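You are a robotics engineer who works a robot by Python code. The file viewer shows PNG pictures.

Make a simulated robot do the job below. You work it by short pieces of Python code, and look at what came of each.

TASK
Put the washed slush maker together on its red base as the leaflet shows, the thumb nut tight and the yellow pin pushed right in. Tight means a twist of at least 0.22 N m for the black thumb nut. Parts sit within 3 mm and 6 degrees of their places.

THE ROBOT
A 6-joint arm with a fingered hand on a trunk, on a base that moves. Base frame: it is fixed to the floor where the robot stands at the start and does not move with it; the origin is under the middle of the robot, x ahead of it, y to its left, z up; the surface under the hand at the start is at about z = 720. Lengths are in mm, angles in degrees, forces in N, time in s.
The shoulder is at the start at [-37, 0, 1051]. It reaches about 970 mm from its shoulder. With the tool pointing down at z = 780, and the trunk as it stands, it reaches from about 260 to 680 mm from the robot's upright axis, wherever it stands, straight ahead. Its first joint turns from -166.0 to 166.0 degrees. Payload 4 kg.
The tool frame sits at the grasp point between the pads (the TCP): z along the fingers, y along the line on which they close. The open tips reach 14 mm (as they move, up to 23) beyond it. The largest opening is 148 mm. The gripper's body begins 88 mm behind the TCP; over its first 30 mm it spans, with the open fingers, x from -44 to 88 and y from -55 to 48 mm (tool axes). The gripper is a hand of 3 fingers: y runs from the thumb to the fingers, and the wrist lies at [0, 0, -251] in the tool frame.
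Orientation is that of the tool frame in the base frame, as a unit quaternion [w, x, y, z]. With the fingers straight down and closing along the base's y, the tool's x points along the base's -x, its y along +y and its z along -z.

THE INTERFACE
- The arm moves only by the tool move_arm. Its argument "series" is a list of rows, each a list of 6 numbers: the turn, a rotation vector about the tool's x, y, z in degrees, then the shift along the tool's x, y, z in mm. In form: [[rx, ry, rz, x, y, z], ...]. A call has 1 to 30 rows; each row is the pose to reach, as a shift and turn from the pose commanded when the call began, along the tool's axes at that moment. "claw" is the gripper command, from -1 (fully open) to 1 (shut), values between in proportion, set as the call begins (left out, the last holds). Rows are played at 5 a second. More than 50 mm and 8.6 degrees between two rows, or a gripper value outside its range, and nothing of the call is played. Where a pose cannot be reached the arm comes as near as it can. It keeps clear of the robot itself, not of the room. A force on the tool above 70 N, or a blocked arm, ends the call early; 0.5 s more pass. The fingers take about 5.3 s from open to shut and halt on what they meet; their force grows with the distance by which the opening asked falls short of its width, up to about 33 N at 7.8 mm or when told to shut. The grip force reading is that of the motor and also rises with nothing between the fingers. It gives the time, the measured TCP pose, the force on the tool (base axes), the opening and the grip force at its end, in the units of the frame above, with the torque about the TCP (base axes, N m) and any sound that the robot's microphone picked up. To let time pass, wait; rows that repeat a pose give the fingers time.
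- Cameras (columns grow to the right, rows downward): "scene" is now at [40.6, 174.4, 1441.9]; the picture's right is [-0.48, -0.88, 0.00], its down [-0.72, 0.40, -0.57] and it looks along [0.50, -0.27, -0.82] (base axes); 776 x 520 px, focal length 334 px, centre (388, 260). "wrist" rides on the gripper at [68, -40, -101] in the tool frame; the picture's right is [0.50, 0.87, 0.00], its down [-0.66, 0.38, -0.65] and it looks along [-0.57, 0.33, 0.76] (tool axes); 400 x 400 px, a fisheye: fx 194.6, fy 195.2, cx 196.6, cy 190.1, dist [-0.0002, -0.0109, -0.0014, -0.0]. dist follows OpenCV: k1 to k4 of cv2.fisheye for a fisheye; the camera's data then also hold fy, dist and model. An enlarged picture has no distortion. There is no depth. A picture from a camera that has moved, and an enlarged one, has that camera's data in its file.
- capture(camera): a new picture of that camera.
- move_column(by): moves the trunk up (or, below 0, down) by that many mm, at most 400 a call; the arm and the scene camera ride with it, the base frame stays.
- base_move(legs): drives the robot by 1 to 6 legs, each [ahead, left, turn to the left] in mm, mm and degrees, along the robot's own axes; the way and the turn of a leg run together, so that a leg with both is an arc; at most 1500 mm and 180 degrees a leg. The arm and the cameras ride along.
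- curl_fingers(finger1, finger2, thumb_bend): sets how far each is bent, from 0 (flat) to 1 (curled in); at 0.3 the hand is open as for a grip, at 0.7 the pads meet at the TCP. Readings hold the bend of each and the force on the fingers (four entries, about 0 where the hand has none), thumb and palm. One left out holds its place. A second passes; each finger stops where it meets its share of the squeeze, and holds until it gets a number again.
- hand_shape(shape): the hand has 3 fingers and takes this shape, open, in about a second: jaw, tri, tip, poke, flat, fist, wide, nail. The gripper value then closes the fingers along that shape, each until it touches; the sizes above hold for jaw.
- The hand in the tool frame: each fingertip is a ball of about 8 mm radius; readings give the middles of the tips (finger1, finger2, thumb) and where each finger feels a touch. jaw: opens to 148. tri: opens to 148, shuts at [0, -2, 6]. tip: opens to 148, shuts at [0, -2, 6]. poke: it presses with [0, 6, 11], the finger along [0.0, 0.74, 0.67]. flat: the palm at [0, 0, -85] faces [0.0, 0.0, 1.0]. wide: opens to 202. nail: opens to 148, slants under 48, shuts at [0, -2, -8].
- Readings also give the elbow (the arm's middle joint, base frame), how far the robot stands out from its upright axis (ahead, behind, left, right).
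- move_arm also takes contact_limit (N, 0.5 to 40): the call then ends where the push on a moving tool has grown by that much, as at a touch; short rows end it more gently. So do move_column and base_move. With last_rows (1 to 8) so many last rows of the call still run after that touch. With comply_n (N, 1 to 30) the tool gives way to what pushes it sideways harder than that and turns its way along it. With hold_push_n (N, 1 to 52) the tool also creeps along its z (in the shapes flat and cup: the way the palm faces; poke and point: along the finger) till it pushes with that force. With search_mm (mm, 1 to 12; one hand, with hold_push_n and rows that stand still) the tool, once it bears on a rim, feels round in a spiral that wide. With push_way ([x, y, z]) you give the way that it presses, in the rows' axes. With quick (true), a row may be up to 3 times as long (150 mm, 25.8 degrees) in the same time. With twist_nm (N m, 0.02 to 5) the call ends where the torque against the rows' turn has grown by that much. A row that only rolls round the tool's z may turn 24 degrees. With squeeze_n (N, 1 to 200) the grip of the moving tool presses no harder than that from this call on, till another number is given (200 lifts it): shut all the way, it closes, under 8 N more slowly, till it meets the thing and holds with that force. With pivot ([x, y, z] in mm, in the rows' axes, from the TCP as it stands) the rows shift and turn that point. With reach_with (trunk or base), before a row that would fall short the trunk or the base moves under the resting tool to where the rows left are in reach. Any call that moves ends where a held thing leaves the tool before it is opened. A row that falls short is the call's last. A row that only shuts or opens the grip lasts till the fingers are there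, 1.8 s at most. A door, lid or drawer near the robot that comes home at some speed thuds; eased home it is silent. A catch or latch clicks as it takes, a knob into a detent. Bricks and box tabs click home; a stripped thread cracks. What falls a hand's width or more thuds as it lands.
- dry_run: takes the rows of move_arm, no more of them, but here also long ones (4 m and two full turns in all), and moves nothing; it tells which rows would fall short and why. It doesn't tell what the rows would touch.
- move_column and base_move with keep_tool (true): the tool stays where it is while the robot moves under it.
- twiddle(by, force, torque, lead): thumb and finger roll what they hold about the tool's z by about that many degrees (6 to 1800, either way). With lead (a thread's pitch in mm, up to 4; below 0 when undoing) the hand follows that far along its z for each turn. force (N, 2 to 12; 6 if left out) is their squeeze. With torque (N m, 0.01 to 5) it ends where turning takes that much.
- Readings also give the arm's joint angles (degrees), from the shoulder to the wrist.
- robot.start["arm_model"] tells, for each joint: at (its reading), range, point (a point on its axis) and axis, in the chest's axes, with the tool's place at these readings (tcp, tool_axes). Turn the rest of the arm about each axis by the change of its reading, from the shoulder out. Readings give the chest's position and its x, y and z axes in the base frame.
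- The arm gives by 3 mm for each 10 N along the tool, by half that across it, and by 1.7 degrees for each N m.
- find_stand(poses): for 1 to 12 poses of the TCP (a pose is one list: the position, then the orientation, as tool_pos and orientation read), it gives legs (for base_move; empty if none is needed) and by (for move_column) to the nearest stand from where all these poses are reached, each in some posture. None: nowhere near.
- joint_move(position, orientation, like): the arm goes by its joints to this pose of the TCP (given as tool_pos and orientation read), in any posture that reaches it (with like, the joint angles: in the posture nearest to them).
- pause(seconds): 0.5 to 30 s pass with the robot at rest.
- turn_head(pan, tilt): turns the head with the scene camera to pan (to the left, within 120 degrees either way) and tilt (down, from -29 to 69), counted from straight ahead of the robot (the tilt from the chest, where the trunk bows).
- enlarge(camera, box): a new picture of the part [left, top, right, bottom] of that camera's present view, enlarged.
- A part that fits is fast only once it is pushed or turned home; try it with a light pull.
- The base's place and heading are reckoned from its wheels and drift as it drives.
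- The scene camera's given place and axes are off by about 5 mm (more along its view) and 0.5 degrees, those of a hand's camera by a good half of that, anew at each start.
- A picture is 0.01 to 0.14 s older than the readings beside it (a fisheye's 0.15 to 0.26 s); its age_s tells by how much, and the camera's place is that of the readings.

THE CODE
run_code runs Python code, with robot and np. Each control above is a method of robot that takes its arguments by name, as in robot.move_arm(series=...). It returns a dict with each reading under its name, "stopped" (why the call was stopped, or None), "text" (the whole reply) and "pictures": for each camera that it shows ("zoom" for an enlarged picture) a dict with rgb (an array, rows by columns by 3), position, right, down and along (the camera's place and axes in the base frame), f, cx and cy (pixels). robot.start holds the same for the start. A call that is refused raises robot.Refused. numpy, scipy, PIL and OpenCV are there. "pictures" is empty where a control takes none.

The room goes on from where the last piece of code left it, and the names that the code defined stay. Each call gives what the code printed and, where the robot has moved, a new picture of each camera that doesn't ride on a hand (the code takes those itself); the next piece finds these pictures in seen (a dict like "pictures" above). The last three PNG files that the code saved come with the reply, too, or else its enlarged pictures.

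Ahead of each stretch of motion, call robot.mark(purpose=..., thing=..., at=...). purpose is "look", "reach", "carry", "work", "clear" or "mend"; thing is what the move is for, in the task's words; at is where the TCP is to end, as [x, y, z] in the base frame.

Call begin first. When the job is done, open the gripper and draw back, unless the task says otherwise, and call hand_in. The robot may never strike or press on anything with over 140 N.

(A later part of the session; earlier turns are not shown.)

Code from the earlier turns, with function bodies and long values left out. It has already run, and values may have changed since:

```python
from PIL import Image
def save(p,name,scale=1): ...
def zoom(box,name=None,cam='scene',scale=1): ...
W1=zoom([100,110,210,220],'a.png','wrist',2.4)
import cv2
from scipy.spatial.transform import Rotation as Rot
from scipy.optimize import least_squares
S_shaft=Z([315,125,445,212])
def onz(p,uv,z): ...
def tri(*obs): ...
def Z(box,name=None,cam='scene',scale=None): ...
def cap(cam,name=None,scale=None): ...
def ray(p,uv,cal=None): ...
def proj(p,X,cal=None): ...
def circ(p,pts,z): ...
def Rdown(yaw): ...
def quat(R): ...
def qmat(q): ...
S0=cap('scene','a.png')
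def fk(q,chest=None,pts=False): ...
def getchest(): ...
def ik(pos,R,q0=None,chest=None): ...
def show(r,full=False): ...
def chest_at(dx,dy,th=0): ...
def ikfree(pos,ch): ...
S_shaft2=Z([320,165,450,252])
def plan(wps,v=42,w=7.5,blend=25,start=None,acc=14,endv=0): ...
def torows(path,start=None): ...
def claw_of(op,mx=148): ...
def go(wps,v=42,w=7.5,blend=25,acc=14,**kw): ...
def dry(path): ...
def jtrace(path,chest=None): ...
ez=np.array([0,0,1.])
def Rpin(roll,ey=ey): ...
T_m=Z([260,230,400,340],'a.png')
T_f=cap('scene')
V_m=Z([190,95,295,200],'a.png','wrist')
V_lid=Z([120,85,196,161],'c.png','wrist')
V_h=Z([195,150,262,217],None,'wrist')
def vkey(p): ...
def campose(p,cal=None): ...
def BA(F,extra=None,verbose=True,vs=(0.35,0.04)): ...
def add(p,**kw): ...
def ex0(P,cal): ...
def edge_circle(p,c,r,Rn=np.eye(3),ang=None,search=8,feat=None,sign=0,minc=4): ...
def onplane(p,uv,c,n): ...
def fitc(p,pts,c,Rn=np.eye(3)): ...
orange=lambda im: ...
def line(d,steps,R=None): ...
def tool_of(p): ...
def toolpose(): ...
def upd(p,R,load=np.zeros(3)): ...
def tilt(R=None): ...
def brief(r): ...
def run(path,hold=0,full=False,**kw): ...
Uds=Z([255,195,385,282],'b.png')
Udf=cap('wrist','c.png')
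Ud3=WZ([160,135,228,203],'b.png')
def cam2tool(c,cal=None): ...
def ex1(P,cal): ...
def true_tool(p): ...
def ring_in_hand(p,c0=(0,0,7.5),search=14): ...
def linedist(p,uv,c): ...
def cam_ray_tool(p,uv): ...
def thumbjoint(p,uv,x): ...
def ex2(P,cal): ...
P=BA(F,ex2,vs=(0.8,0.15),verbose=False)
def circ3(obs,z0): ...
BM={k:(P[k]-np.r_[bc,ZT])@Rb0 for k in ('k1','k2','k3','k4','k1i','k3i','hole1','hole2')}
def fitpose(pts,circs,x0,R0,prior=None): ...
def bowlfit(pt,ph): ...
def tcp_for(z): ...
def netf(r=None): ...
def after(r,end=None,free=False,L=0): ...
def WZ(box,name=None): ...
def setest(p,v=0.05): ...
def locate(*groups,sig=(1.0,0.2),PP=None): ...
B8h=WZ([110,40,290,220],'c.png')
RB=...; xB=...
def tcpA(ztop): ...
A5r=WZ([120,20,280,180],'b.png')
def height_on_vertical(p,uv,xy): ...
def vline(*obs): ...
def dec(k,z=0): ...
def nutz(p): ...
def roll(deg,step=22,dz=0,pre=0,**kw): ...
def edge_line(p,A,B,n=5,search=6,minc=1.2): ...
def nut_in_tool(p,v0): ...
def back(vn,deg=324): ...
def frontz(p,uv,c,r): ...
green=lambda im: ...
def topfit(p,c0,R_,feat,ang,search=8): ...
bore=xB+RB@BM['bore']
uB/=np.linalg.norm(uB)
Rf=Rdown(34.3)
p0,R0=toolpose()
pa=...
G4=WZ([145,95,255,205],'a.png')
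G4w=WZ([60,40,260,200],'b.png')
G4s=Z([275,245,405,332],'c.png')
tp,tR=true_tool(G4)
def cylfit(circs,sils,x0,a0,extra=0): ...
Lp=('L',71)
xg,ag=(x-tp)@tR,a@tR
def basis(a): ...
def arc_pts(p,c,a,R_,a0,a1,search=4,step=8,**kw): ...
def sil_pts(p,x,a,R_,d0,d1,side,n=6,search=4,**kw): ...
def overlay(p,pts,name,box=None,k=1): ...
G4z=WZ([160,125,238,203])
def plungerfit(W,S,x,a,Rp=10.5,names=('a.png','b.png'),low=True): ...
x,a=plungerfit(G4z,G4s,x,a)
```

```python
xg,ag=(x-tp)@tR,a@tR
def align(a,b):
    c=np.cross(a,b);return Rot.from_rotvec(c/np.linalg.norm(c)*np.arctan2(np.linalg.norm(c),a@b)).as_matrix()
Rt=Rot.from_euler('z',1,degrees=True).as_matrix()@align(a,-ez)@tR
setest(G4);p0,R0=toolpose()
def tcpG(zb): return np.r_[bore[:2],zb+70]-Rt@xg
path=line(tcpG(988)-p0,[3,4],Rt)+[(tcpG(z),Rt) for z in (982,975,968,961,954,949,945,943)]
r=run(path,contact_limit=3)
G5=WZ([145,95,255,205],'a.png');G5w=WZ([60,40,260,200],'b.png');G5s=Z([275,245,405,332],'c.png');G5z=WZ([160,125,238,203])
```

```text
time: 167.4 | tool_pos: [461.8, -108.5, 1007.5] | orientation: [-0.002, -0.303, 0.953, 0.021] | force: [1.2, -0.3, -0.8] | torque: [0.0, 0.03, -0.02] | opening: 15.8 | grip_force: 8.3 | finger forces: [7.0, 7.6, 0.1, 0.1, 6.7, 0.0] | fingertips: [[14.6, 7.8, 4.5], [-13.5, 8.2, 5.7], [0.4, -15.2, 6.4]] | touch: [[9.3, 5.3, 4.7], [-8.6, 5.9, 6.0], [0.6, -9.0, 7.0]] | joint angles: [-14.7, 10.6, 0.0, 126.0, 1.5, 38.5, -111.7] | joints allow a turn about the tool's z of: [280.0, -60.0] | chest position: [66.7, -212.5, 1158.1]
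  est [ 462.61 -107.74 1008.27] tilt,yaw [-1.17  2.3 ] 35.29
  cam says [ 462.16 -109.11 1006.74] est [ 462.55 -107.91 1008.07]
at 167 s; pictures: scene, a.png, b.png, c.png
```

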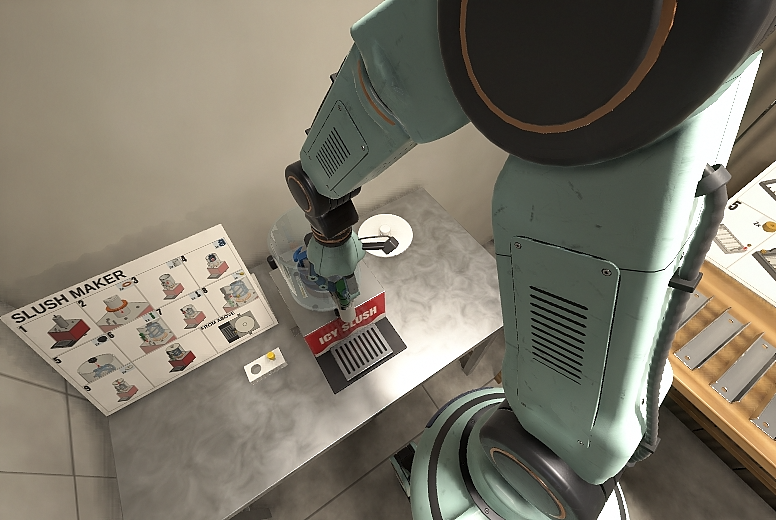

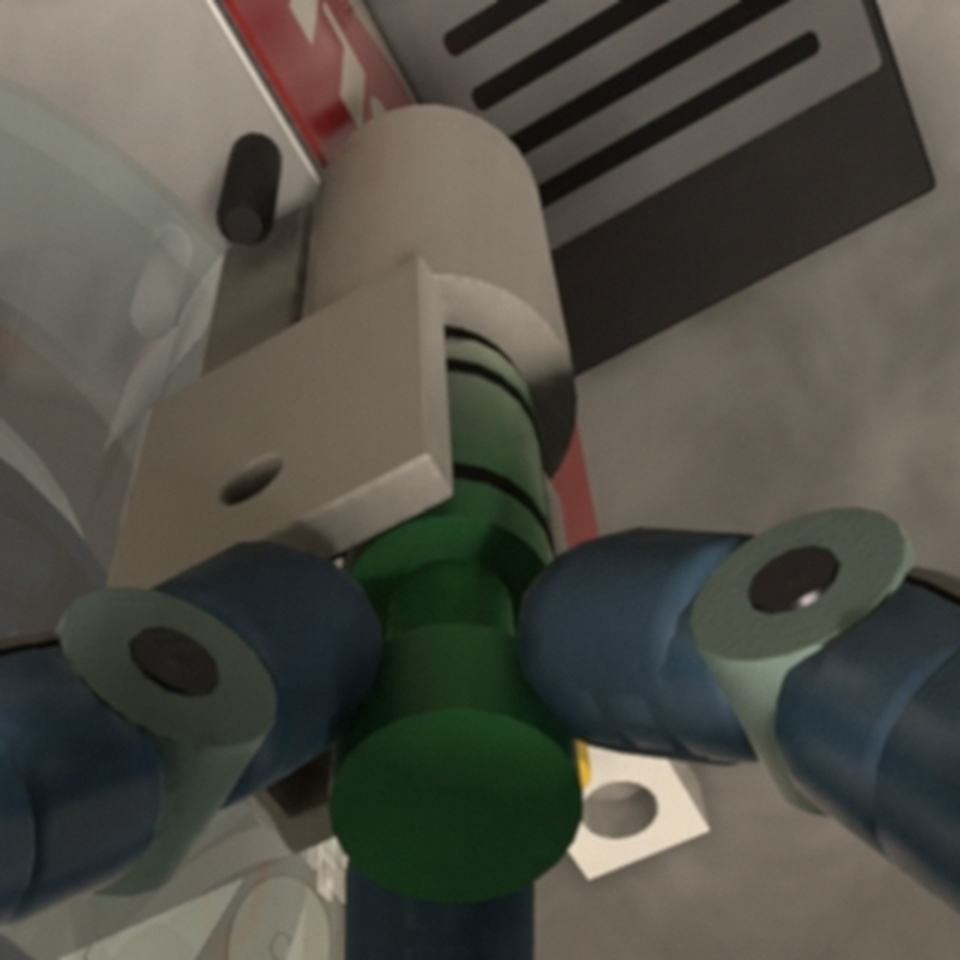

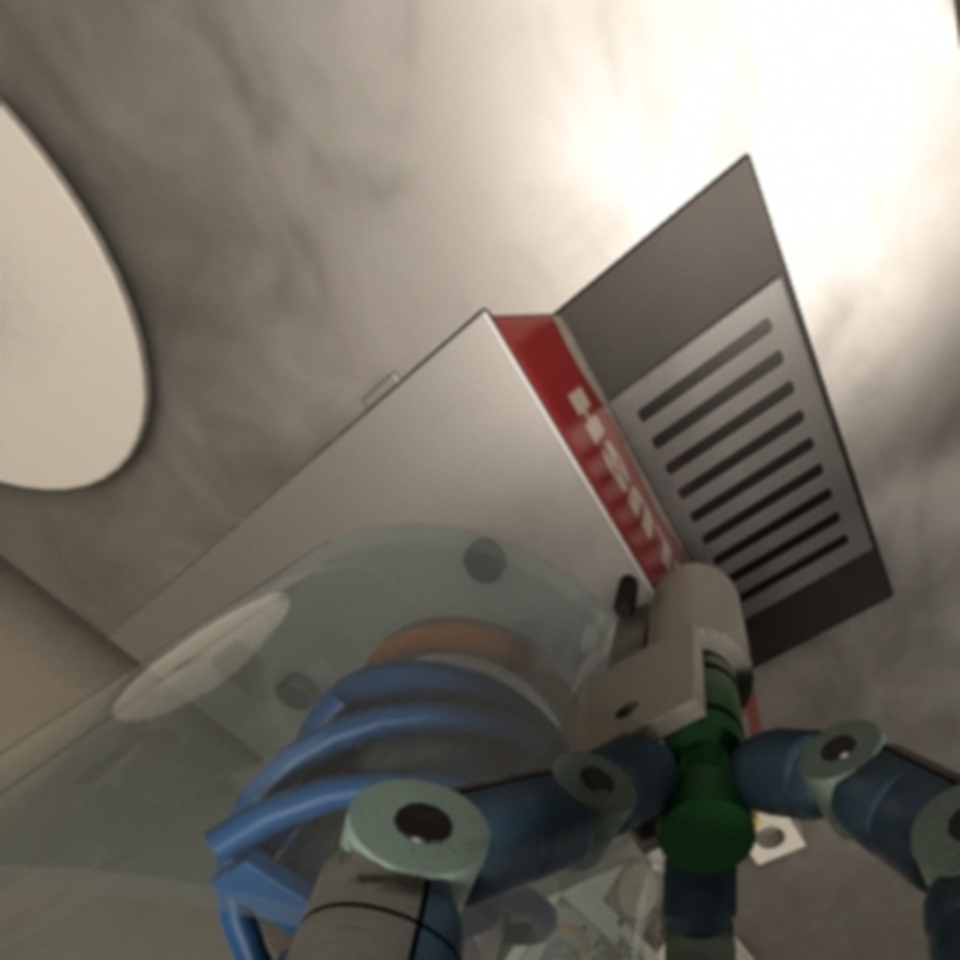

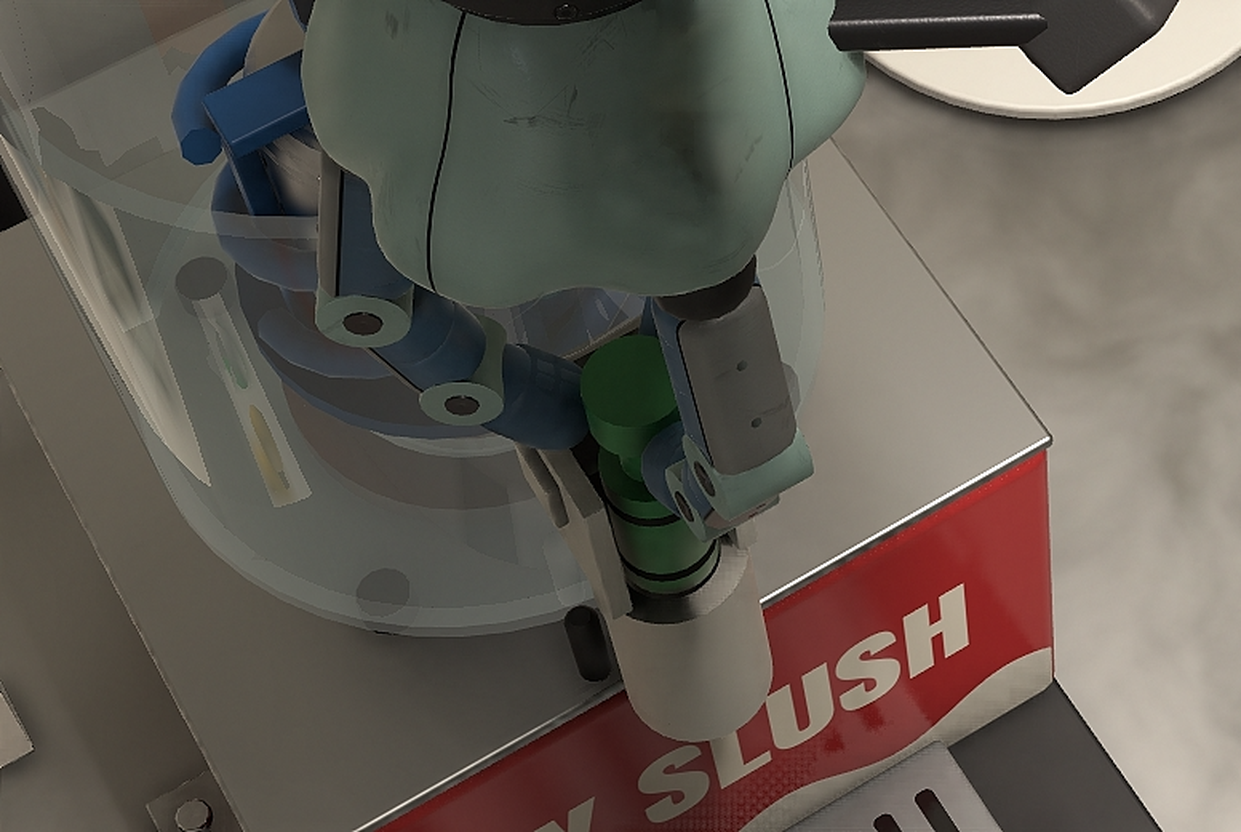

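```python
locate((G5,dict(Bk1=(428,453),Bk1i=(453,494),postR=(242,222),tray=(936,187),blk1=(711,830),blk4=(589,882))),(G5w,dict(cFR=(486,309),padFR=(482,564),cBR=(109,638))))
locate((G5s,dict(Bk3=(587,520),cFR=(1053,438),postL=(581,616))))
tp,tR=true_tool(G5);print(tp,tilt(tR),proj(G5,P['Bhole1']))
x,a=cylfit([(G5,[(332,803),(583,803),(457,709),(457,900)],0,10.5),(G5s,[(580,384),(636,334),(632,427)],0,10.5),(G5,[(455,337),(490,350)],70,10.5),(G5s,[(665,595),(700,584),(638,588)],70,10.5),(G5,[(450,517)],29.8,10.5)],
 [(G5,(541,455),10.5),(G5,(547,500),10.5),(G5s,(612,525),10.5),(G5s,(622,562),10.5)],tp,[0,0,-1])
print('top',x,'tilt',np.degrees(a[:2]),'bottom',x+70*a,'off',(x+70*a-bore)[:2])
print(circ(G5,[(450,326),(490,342),(515,370)],bore[2]),np.linalg.norm(onz(G5,(450,326),bore[2])-bore),np.linalg.norm(onz(G5s,(670,599),bore[2])-bore))
```

```text
view corr [-0.02  0.23 -0.16  0.09  0.07 -0.07] sd [0.22 0.24 0.36 0.06 0.05 0.08] px [0.7 0.1 1.9 0.4 1.8 2.5 1.5 0.2 1.4]
view corr [-0.26 -0.09 -0.01 -0.01 -0.05 -0.02] sd [0.9  0.89 0.95 0.07 0.07 0.15] px [1.  0.2 1.1]
[ 462.02 -109.14 1006.89] (array([-0.99,  2.23]), 35.29) [250.41 481.85]
res [-0.09  0.01 -0.02 -0.05  0.03  0.4   0.02  0.21 -0.16 -0.06 -0.02  0.22  0.07 -0.    0.05  0.12 -0.12] free []
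top [ 462.08 -108.1  1010.36] tilt [-0.57  1.08] bottom [ 461.38 -106.79  940.38] off [-1.19  0.3 ]
(array([ 462.6 , -107.41,   10.7 ]), np.float64(6.844409483619529e-10)) 10.955222300501328 10.880016997705479
at 167 s; pictures: none, as the robot has not moved
```

```python
xg,ag=(x-tp)@tR,a@tR;Rt=align(a,-ez)@tR;setest(G5);p0,R0=toolpose()
r=run(line(tcpG(939.6)-p0,[1,1],Rt))
r=run(line([0,0,-11],[1]*11),contact_limit=2.5)
G6=WZ([145,95,255,205],'a.png');G6s=Z([275,245,405,332],'c.png')
```

```text
time: 168.1 | tool_pos: [463.8, -106.2, 1006.7] | orientation: [-0.002, -0.304, 0.953, 0.011] | force: [0.0, 1.0, -1.0] | torque: [-0.03, -0.03, -0.04] | opening: 15.8 | grip_force: 8.1 | finger forces: [6.9, 7.7, 0.0, 0.0, 6.7, 0.1] | fingertips: [[14.6, 7.8, 4.5], [-13.5, 8.2, 5.7], [0.4, -15.2, 6.4]] | touch: [[10.0, 4.6, 5.3], [-8.4, 6.2, 6.2], [-0.2, -8.7, 5.7]] | joint angles: [-15.6, 10.7, 0.0, 125.8, -0.4, 38.5, -109.2] | joints allow a turn about the tool's z of: [280.0, -60.0] | chest position: [66.7, -212.5, 1158.1]
  est [ 462.64 -108.04 1006.19] tilt,yaw [-0.43  1.15] 35.29
time: 170.4 | tool_pos: [463.4, -107.0, 999.8] | orientation: [-0.002, -0.304, 0.953, 0.011] | force: [-0.2, 0.5, 0.6] | torque: [-0.04, 0.01, -0.02] | opening: 16.4 | grip_force: 8.3 | finger forces: [6.8, 7.7, 0.0, 0.0, 7.9, 0.1] | fingertips: [[14.4, 7.7, 5.0], [-15.5, 8.1, 6.1], [0.4, -15.2, 6.4]] | touch: [[10.4, 4.8, 4.9], [-9.4, 6.3, 6.3], [-0.2, -9.9, 6.7]] | joint angles: [-15.5, 11.7, 0.0, 126.1, -0.4, 37.2, -109.3] | joints allow a turn about the tool's z of: [280.0, -60.0] | chest position: [66.6, -212.5, 1158.1] | stopped in row 9: the force on the tool changed by as much as was asked; the commanded pose now lies on the row's line, as far along as the tool got
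  est [ 462.72 -107.92  999.8 ] tilt,yaw [-0.45  1.15] 35.3
  cam says [ 463.53 -108.75  998.62] est [ 462.8  -108.01  999.68]
at 170 s; pictures: scene, a.png, c.png
```

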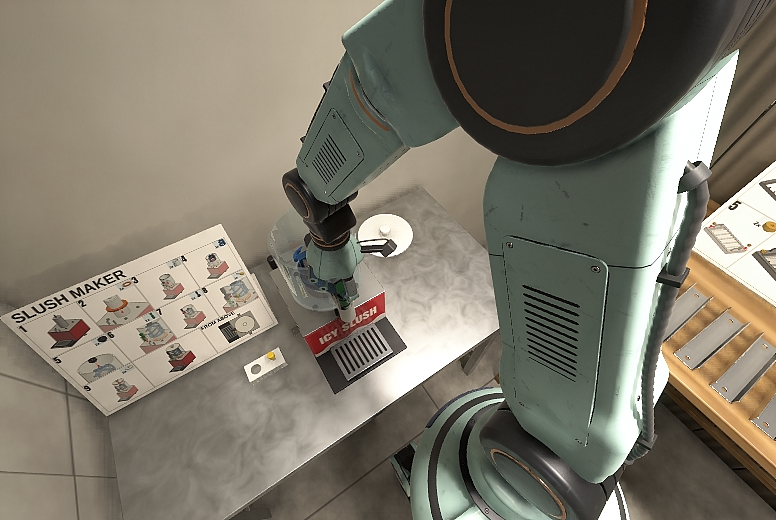

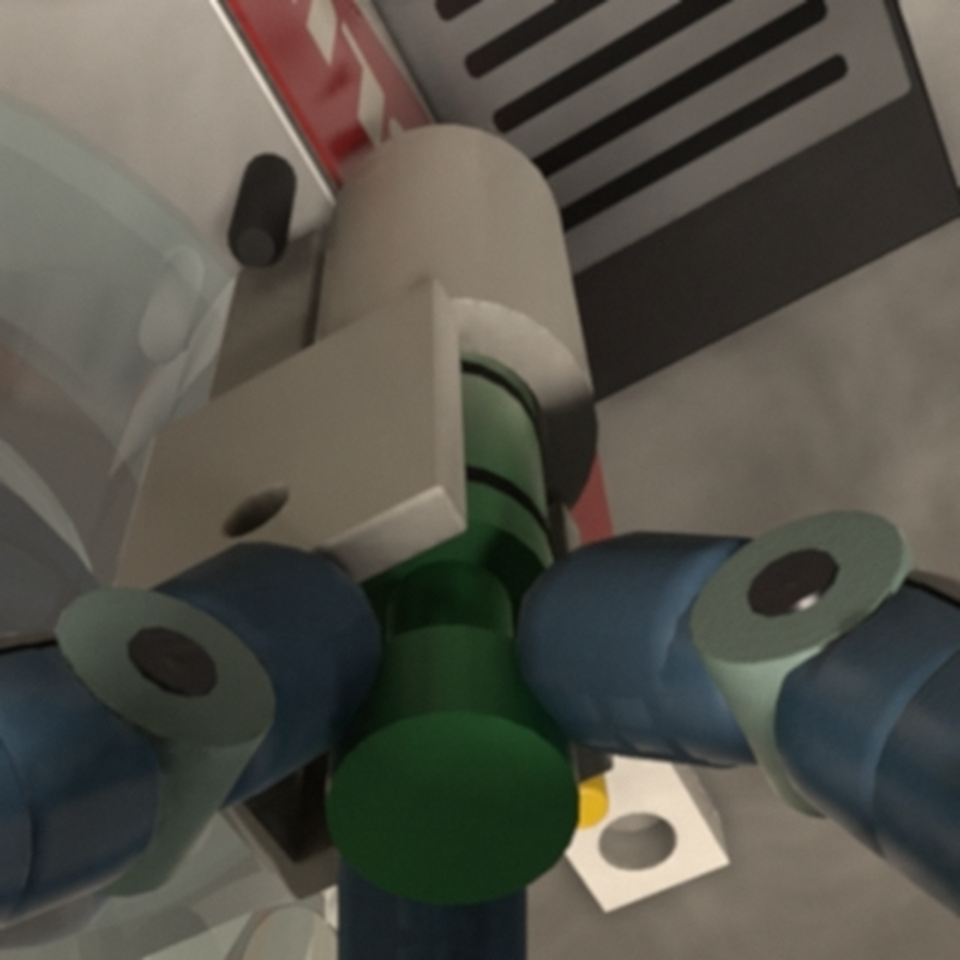

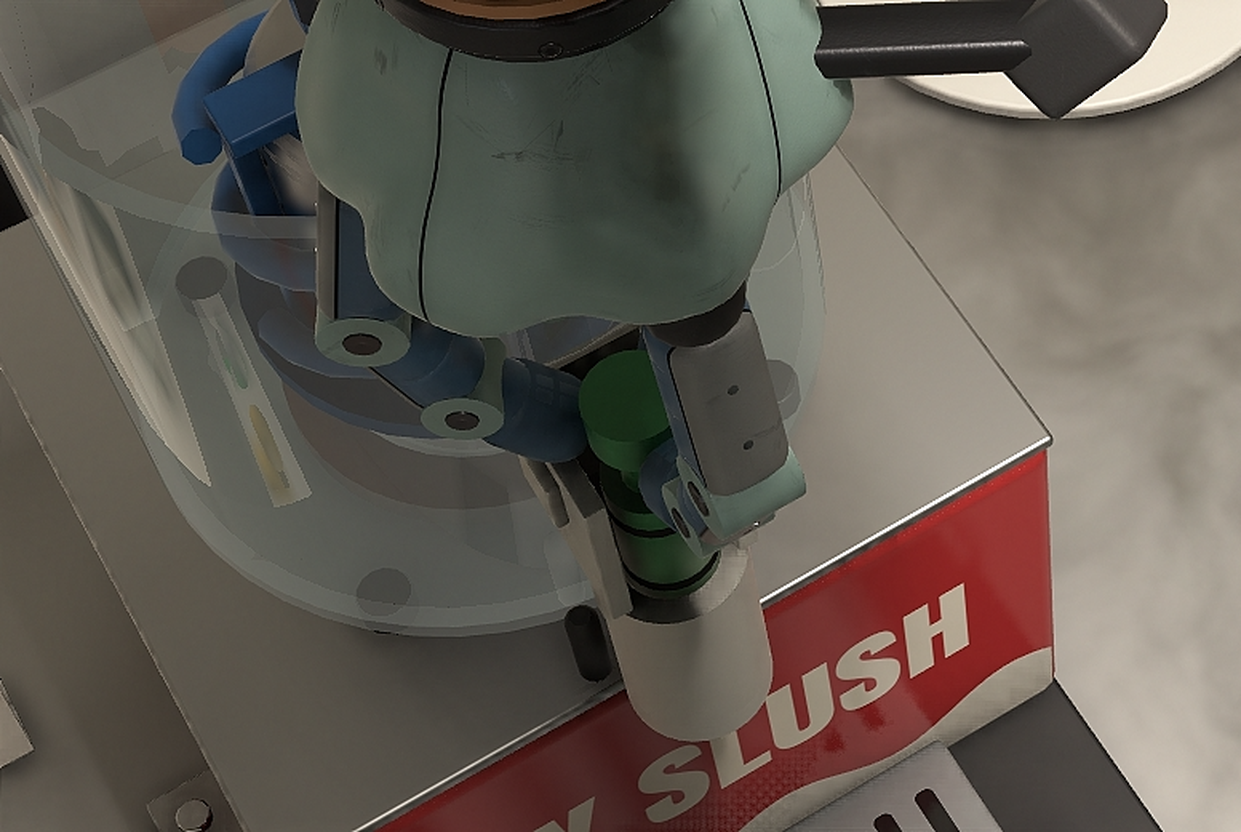

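```python
G6w=WZ([60,40,260,200],'b.png');G6z=WZ([165,112,232,179],'a.png')
locate((G6,dict(Bk1=(441,485),Bk1i=(467,528),postR=(254,245),blk1=(731,862),blk4=(608,913))))
locate((G6s,dict(Bk3=(587,520),cFR=(1053,438),postL=(581,616))))
tp,tR=true_tool(G6);print(tp,tilt(tR))
x,a=cylfit([(G6,[(327,805),(579,805),(453,712),(453,904)],0,10.5),(G6s,[(579,400),(636,350),(630,442)],0,10.5),(G6,[(467,367),(500,382)],('o',64),10.7),(G6s,[(665,587),(700,576),(638,580)],('o',64),10.7)],
 [(G6,(543,455),10.5),(G6,(547,500),10.5),(G6s,(615,540),10.5),(G6s,(622,562),10.5)],tp,[0,0,-1])
print('top',x,'tilt',np.degrees(a[:2]),'bottom',x+70*a,'off',(x+70*a-bore)[:2])
overlay(G6s,[],'c.png',(560,420,800,660),4)
```

```text
view corr [ 0.53  0.29  0.55 -0.02 -0.04  0.01] sd [0.25 0.31 0.69 0.07 0.06 0.14] px [0.6 0.2 0.6 1.3 1.5]
view corr [-0.26 -0.1  -0.   -0.01 -0.05 -0.02] sd [0.9  0.89 0.95 0.07 0.07 0.15] px [1.1 0.2 1.1]
[ 463.39 -108.02  998.44] (array([-0.63,  1.18]), 35.17)
res [-0.09 -0.04  0.01 -0.04  0.03  0.19  0.06  0.3  -0.03 -0.17  0.08 -0.08  0.08 -0.01  0.29  0.11] free [61.58]
top [ 463.62 -107.39 1002.77] tilt [-0.65  0.08] bottom [ 462.83 -107.29  932.77] off [ 0.26 -0.21]
at 170 s; pictures: b.png, a.png, c.png
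```

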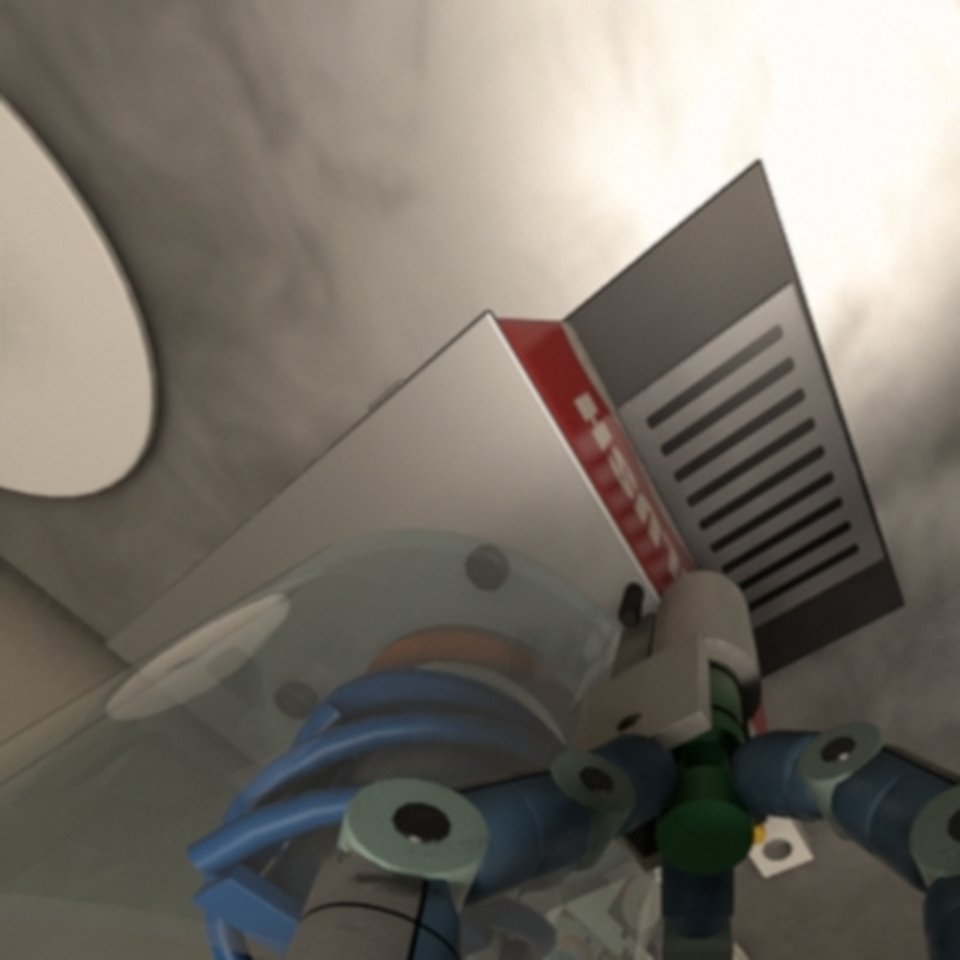

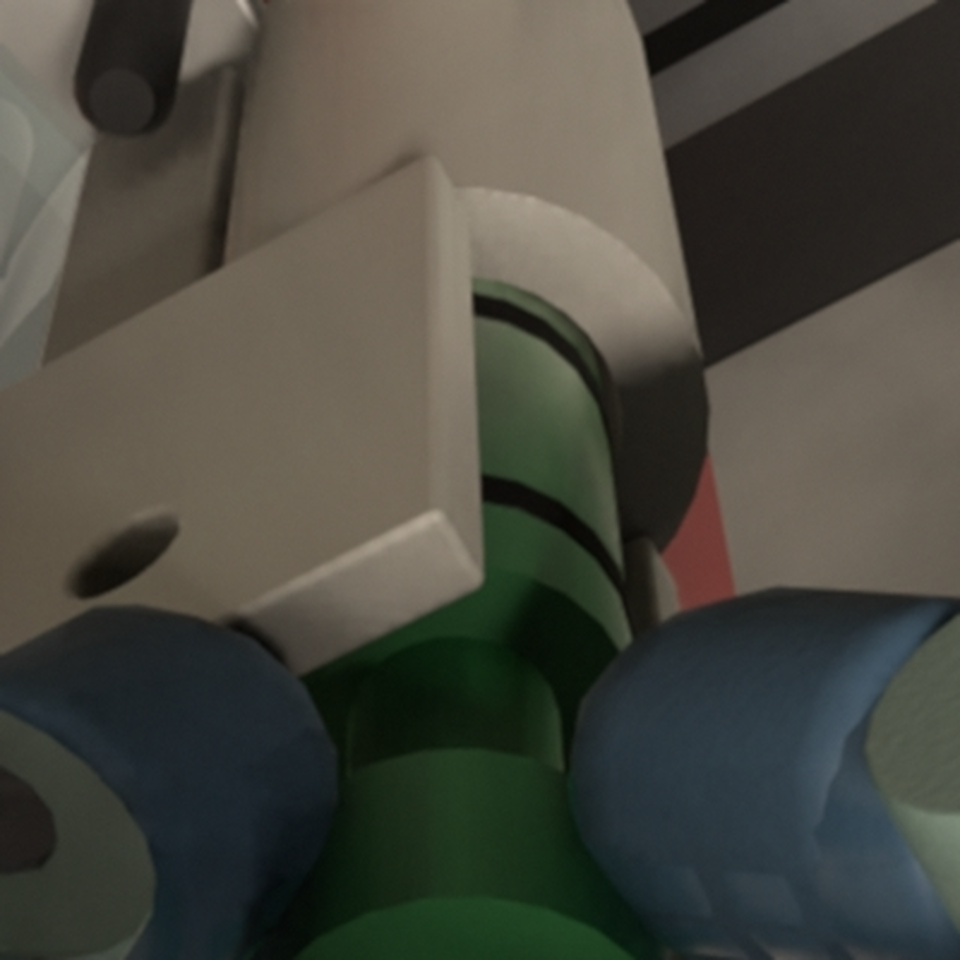

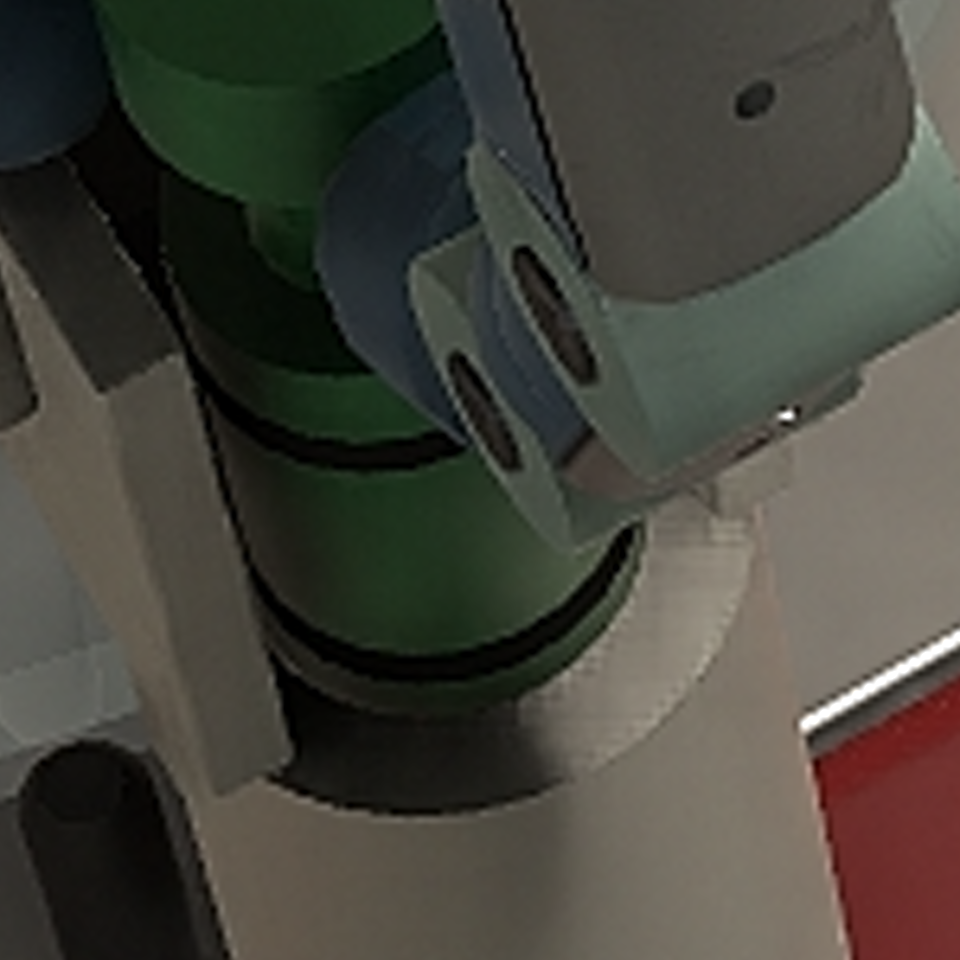

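```python
setest(G6)
robot.mark(purpose='clear',thing='green plunger',at=[462.6,-108,1000])
r=run(line([-.7,0.1,.5],[1]),hold=2,claw=claw_of(23,202))
G7=WZ([145,95,255,205],'a.png');G7s=Z([275,245,405,332],'c.png')
```

```text
time: 171.8 | tool_pos: [463.0, -108.5, 999.7] | orientation: [-0.002, -0.304, 0.953, 0.011] | force: [-0.3, 0.4, 0.0] | mean force: [-0.26, 0.21, 0.12] | torque: [-0.01, 0.01, -0.02] | opening: 22.6 | grip_force: 0.1 | finger forces: [0.0, 0.0, 0.1, 0.0, 0.0, 0.0] | fingertips: [[16.8, 8.3, 6.0], [-17.0, 9.2, 5.5], [-0.2, -18.9, 6.2]] | joint angles: [-15.5, 11.5, 0.0, 126.4, -0.4, 37.1, -109.3] | joints allow a turn about the tool's z of: [280.0, -60.0] | chest position: [66.7, -212.5, 1158.1]
  est [ 462.71 -107.96  998.99] tilt,yaw [-0.63  1.18] 35.19
  cam says [ 462.8  -107.64 1000.36] est [ 462.72 -107.94  999.09]
at 172 s; pictures: scene, a.png, c.png
```

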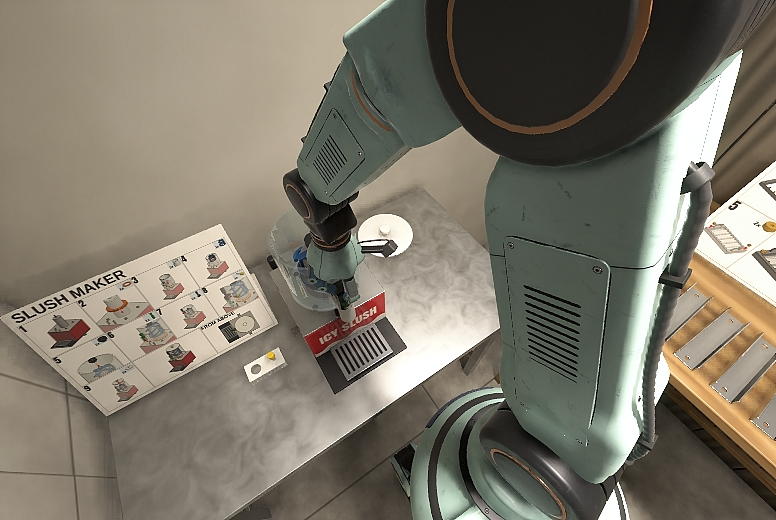

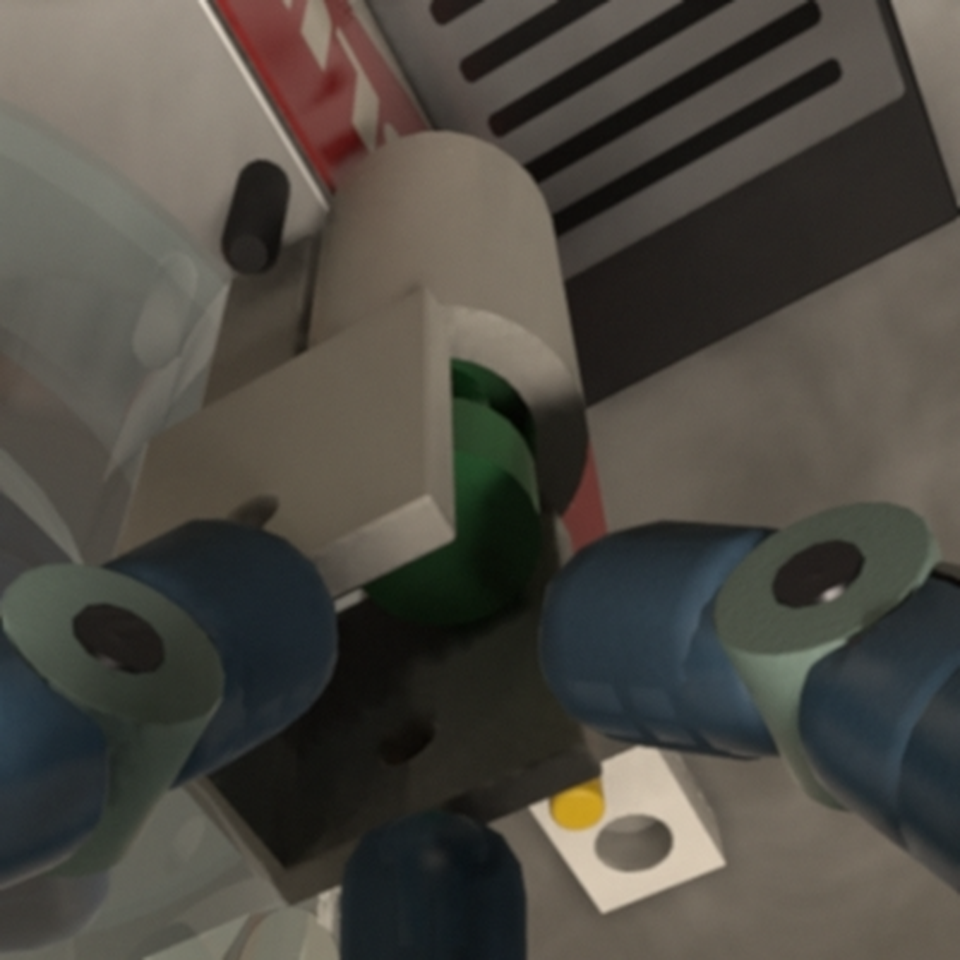

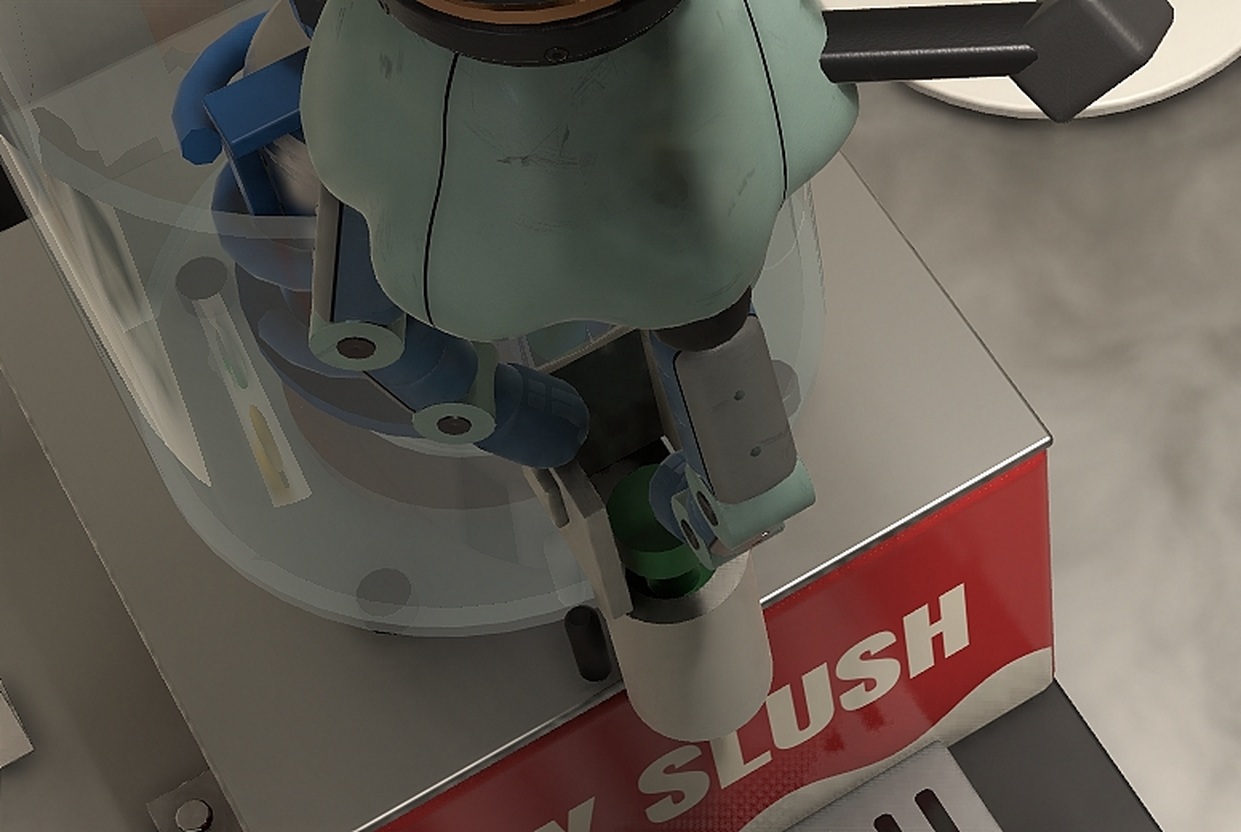

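```python
locate((G7,dict(Bk1=(430,493),Bk1i=(455,537),postR=(247,253),blk1=(726,863),blk4=(604,914))))
for zz in (955,957,959): print(zz,circ(G7,[(539,537),(447,625),(458,450),(510,600),(385,606),(510,473)],zz))
print(bore)
hp=[(S_shaft,(86,512)),(W1,(580,842)),(T_m,(175,213)),(V_m,(288,883)),(Ud3,(524,845)),(Uds,(152,606))]
print('handle top',tri(*hp))
# wall: table's back edge
for p,uv in [(T_m,(10,298)),(T_m,(630,3)),(V_m,(5,795)),(V_lid,(5,822)),(B8h,(400,800))]: print('table back edge',onz(p,uv,720.3))
print('leaflet TR',tri((S0,(456,210)),(T_f,(221*1.6,224*1.6)),(Udf,(538,661))))
print('leaflet BR',tri((T_m,(231,704)),(V_m,(584,662)),(W1,(828,557))))
print('stand corner',tri((T_m,(46,325)),(V_m,(309,868)),(Ud3,(672,811))))
save(S_shaft2,'a.png',1.6);overlay(S_shaft,[],'b.png',(0,460,300,832),2.6);save(V_h,'c.png',2.4)
```

```text
view corr [ 0.27 -1.68 -0.1   0.02  0.01  0.12] sd [0.25 0.32 0.68 0.07 0.06 0.15] px [0.5 0.9 0.6 1.6 1.1]
955 (array([ 463.58, -105.7 ,   10.68]), np.float64(0.21703278280524252))
957 (array([ 463.11, -106.78,   10.53]), np.float64(0.21401104607362242))
959 (array([ 462.63, -107.86,   10.38]), np.float64(0.21098930935580285))
[ 462.57 -107.09  937.15]
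handle top (array([741.12,   0.18, 821.06]), array([0.59, 0.96, 0.23, 0.22, 0.42, 0.03]))
table back edge [816.18  75.04 720.3 ]
table back edge [ 838.25 -198.83  720.3 ]
table back edge [ 834.32 -116.14  720.3 ]
table back edge [ 863.58 -475.16  720.3 ]
table back edge [ 833.58 -116.88  720.3 ]
leaflet TR (array([755.  ,  63.54, 981.38]), array([0.18, 0.35, 0.19]))
leaflet BR (array([565.58,  39.05, 800.65]), array([ 5.28, 11.59, 12.59]))
stand corner (array([792.02,  64.71, 724.22]), array([1.48, 2.87, 1.55]))
at 172 s; pictures: a.png, b.png, c.png
```

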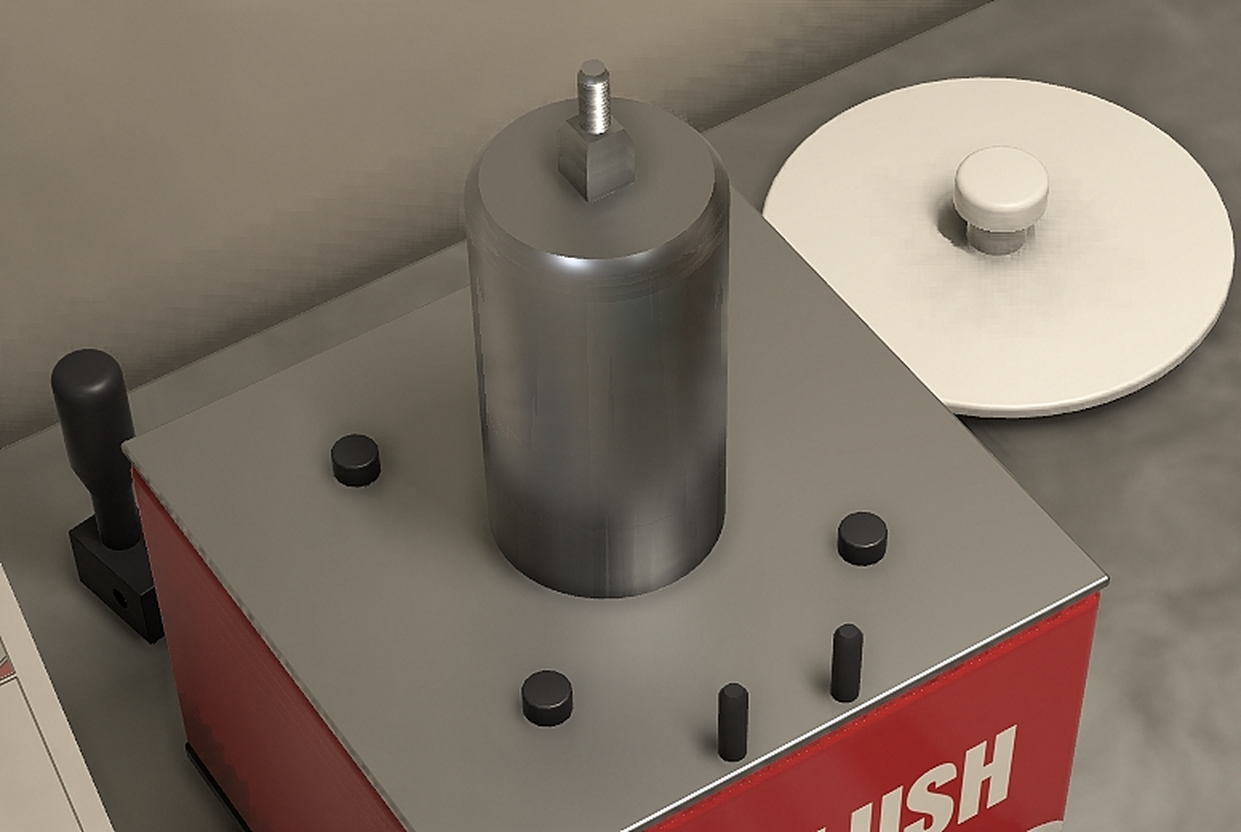

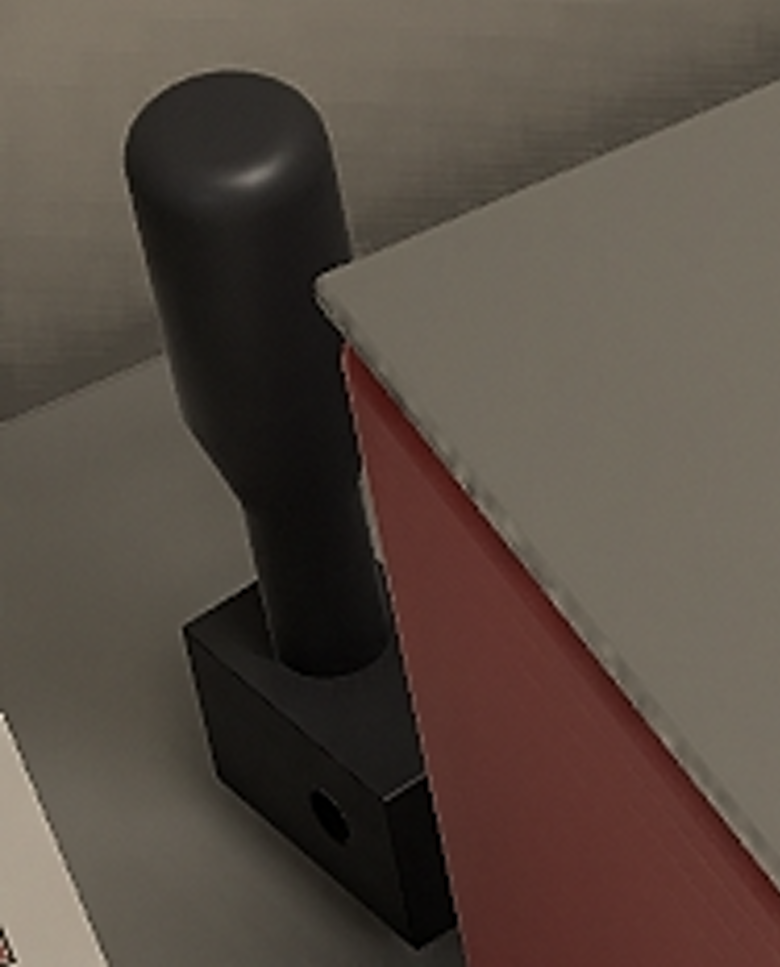

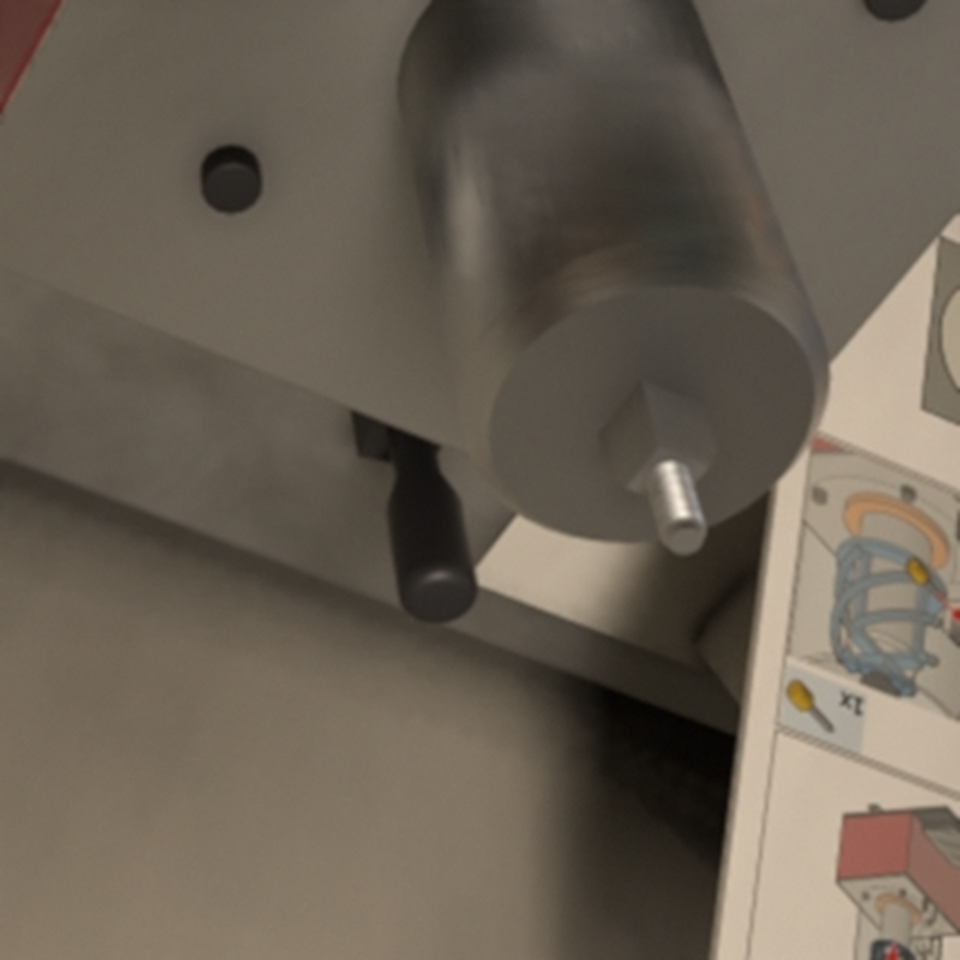

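```python
b1=onz(S_shaft,(83.5,759.2),720.3);b2=onz(S_shaft,(161.2,825.4),720.3);print(b1,b2,np.linalg.norm(b1-b2),np.degrees(np.arctan2(*(b1-b2)[1::-1])))
print('height',height_on_vertical(S_shaft,(70.4,700.8),b1[:2]),height_on_vertical(S_shaft,(148.1,768.1),b2[:2]))
e=(b1-b2)/np.linalg.norm(b1-b2);n=np.cross(ez,e);h=onplane(S_shaft,(126.9,774.2),b1,n);print('hole from back end',(h-b2)@e,h[2]-720.3,'stem from back end',(np.array([741.1,.2,720.3])-b2)@e,(np.array([741.1,.2,720.3])-b2)@n)
print('leaflet BR',tri((V_m,(584,662)),(W1,(828,557)),(B8h,(752,500)),(A5r,(727,556))))
hc=np.array([741.1,0.2]);p0,R0=toolpose();Rh=Rdown(98)
pa=plan([(p0+[-4,0,100],Rdown(42)),([660,-55,1110],Rdown(85)),([738,-24,1075],Rh),([738,-24,865],None),([*hc,850],None)],v=42,w=8,blend=9)
dry(pa);jtrace(pa[3::2])
q,e_=ik(np.r_[hc,818],Rh);print(fk(q,pts=True)[2])
```

```text
[750.29  15.58 720.3 ] [712.37   5.1  720.3 ] 39.34572193587635 15.44162825897064
height 745.7064133667999 745.5509706960879
hole from back end 14.169825956068262 12.012062676716255 stem from back end 26.391333762830882 -12.37526052152746
leaflet BR (array([579.45,  37.85, 793.62]), array([15.51, 15.16,  7.33, 10.15]))
18 rows: every row is in reach
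fingertips at the last pose, as now bent (base frame): [[735.0, -16.0, 846.0], [730.0, 18.0, 846.0], [760.0, 5.0, 846.0]]
[ 485. -101. 1101.] [ -17.    4.    0.  116.   -2.   55. -120.] 0.0
[ 559.  -81. 1105.] [ -16.   15.    0.  100.   -2.   60. -136.] 0.0
[ 633.  -62. 1109.] [ -16.   26.    0.   82.   -2.   67. -152.] 0.0
[ 706.  -37. 1089.] [ -16.   40.    0.   60.   -2.   75. -166.] 0.0
[ 738.  -24. 1026.] [ -17.   49.    0.   53.   -2.   73. -171.] 0.0
[738. -24. 943.] [ -16.   54.    0.   57.   -2.   64. -171.] 0.0
[738. -22. 870.] [ -16.   61.    0.   57.   -2.   58. -171.] 0.0
[741.   0. 850.] [ -18.   65.    0.   52.   -2.   58. -169.] 0.0
[[  80.82 -212.44  988.52]
 [  96.57 -212.39 1155.28]
 [ 199.03 -179.98 1187.79]
 [ 448.46 -100.01 1227.42]
 [ 555.84  -64.06 1198.19]
 [ 741.18    0.17 1068.71]
 [ 741.13    0.15  998.7 ]]
at 172 s; pictures: scene
```

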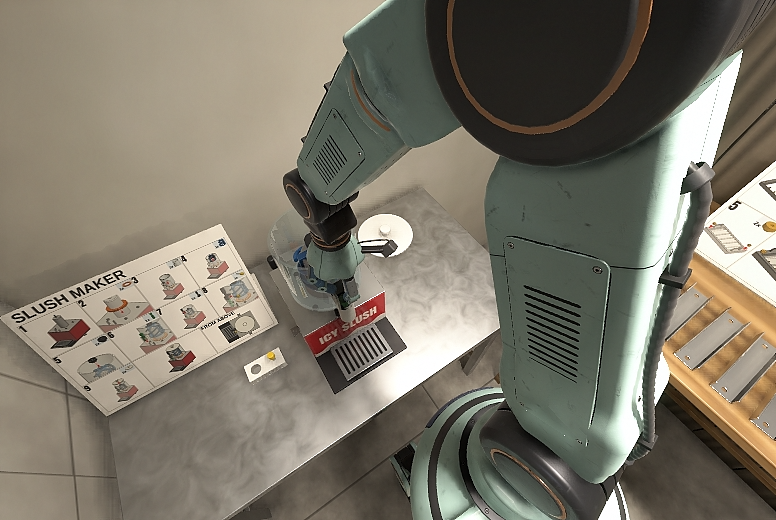

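```python
print('leaflet BR',onz(T_m,(231,704),724),'handle r',linedist(S_shaft,(52,555),hc),linedist(S_shaft,(132,540),hc))
Rh=Rdown(94);p0,R0=toolpose()
pa=plan([(p0+[-4,0,100],Rdown(42)),([660,-60,1110],Rdown(82)),([738,-26,1080],Rh),([738,-26,960],None)],v=42,w=8,blend=9)
print(np.array([p for p,R in pa]).round(0)[:5])
robot.mark(purpose='reach',thing='black tap handle',at=[*hc,813])
r=run(pa,claw=claw_of(36,202))
H1f=cap('wrist','a.png');H1=WZ([130,80,270,220],'b.png');H1s=Z([170,150,370,284],'c.png')
```

```text
leaflet BR [604.98  51.13 724.  ] handle r -12.2880777479992 11.224689187811052
[[ 462. -108. 1013.]
 [ 461. -108. 1040.]
 [ 459. -108. 1081.]
 [ 485. -102. 1101.]
 [ 524.  -92. 1103.]]
time: 175.2 | tool_pos: [738.7, -24.4, 961.4] | orientation: [-0.003, 0.734, -0.679, 0.002] | force: [-0.7, -0.2, -0.7] | torque: [-0.01, 0.01, 0.05] | opening: 35.9 | grip_force: 0.0 | finger forces: [0.1, 0.1, 0.0, 0.1, 0.1, 0.0] | fingertips: [[23.8, 13.2, 6.1], [-22.0, 13.7, 6.0], [0.6, -26.1, 5.3]] | joint angles: [-16.4, 52.9, 0.0, 56.6, -1.8, 65.0, -167.1] | joints allow a turn about the tool's z of: [340.0, 0.0] | chest position: [66.7, -212.5, 1158.1]
  est [738.26 -25.41 960.52] tilt,yaw [0.08 0.02] 94.09
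  cam says [738.   -24.72 961.07] est [738.19 -25.23 960.66]
at 175 s; pictures: scene, a.png, b.png, c.png
```

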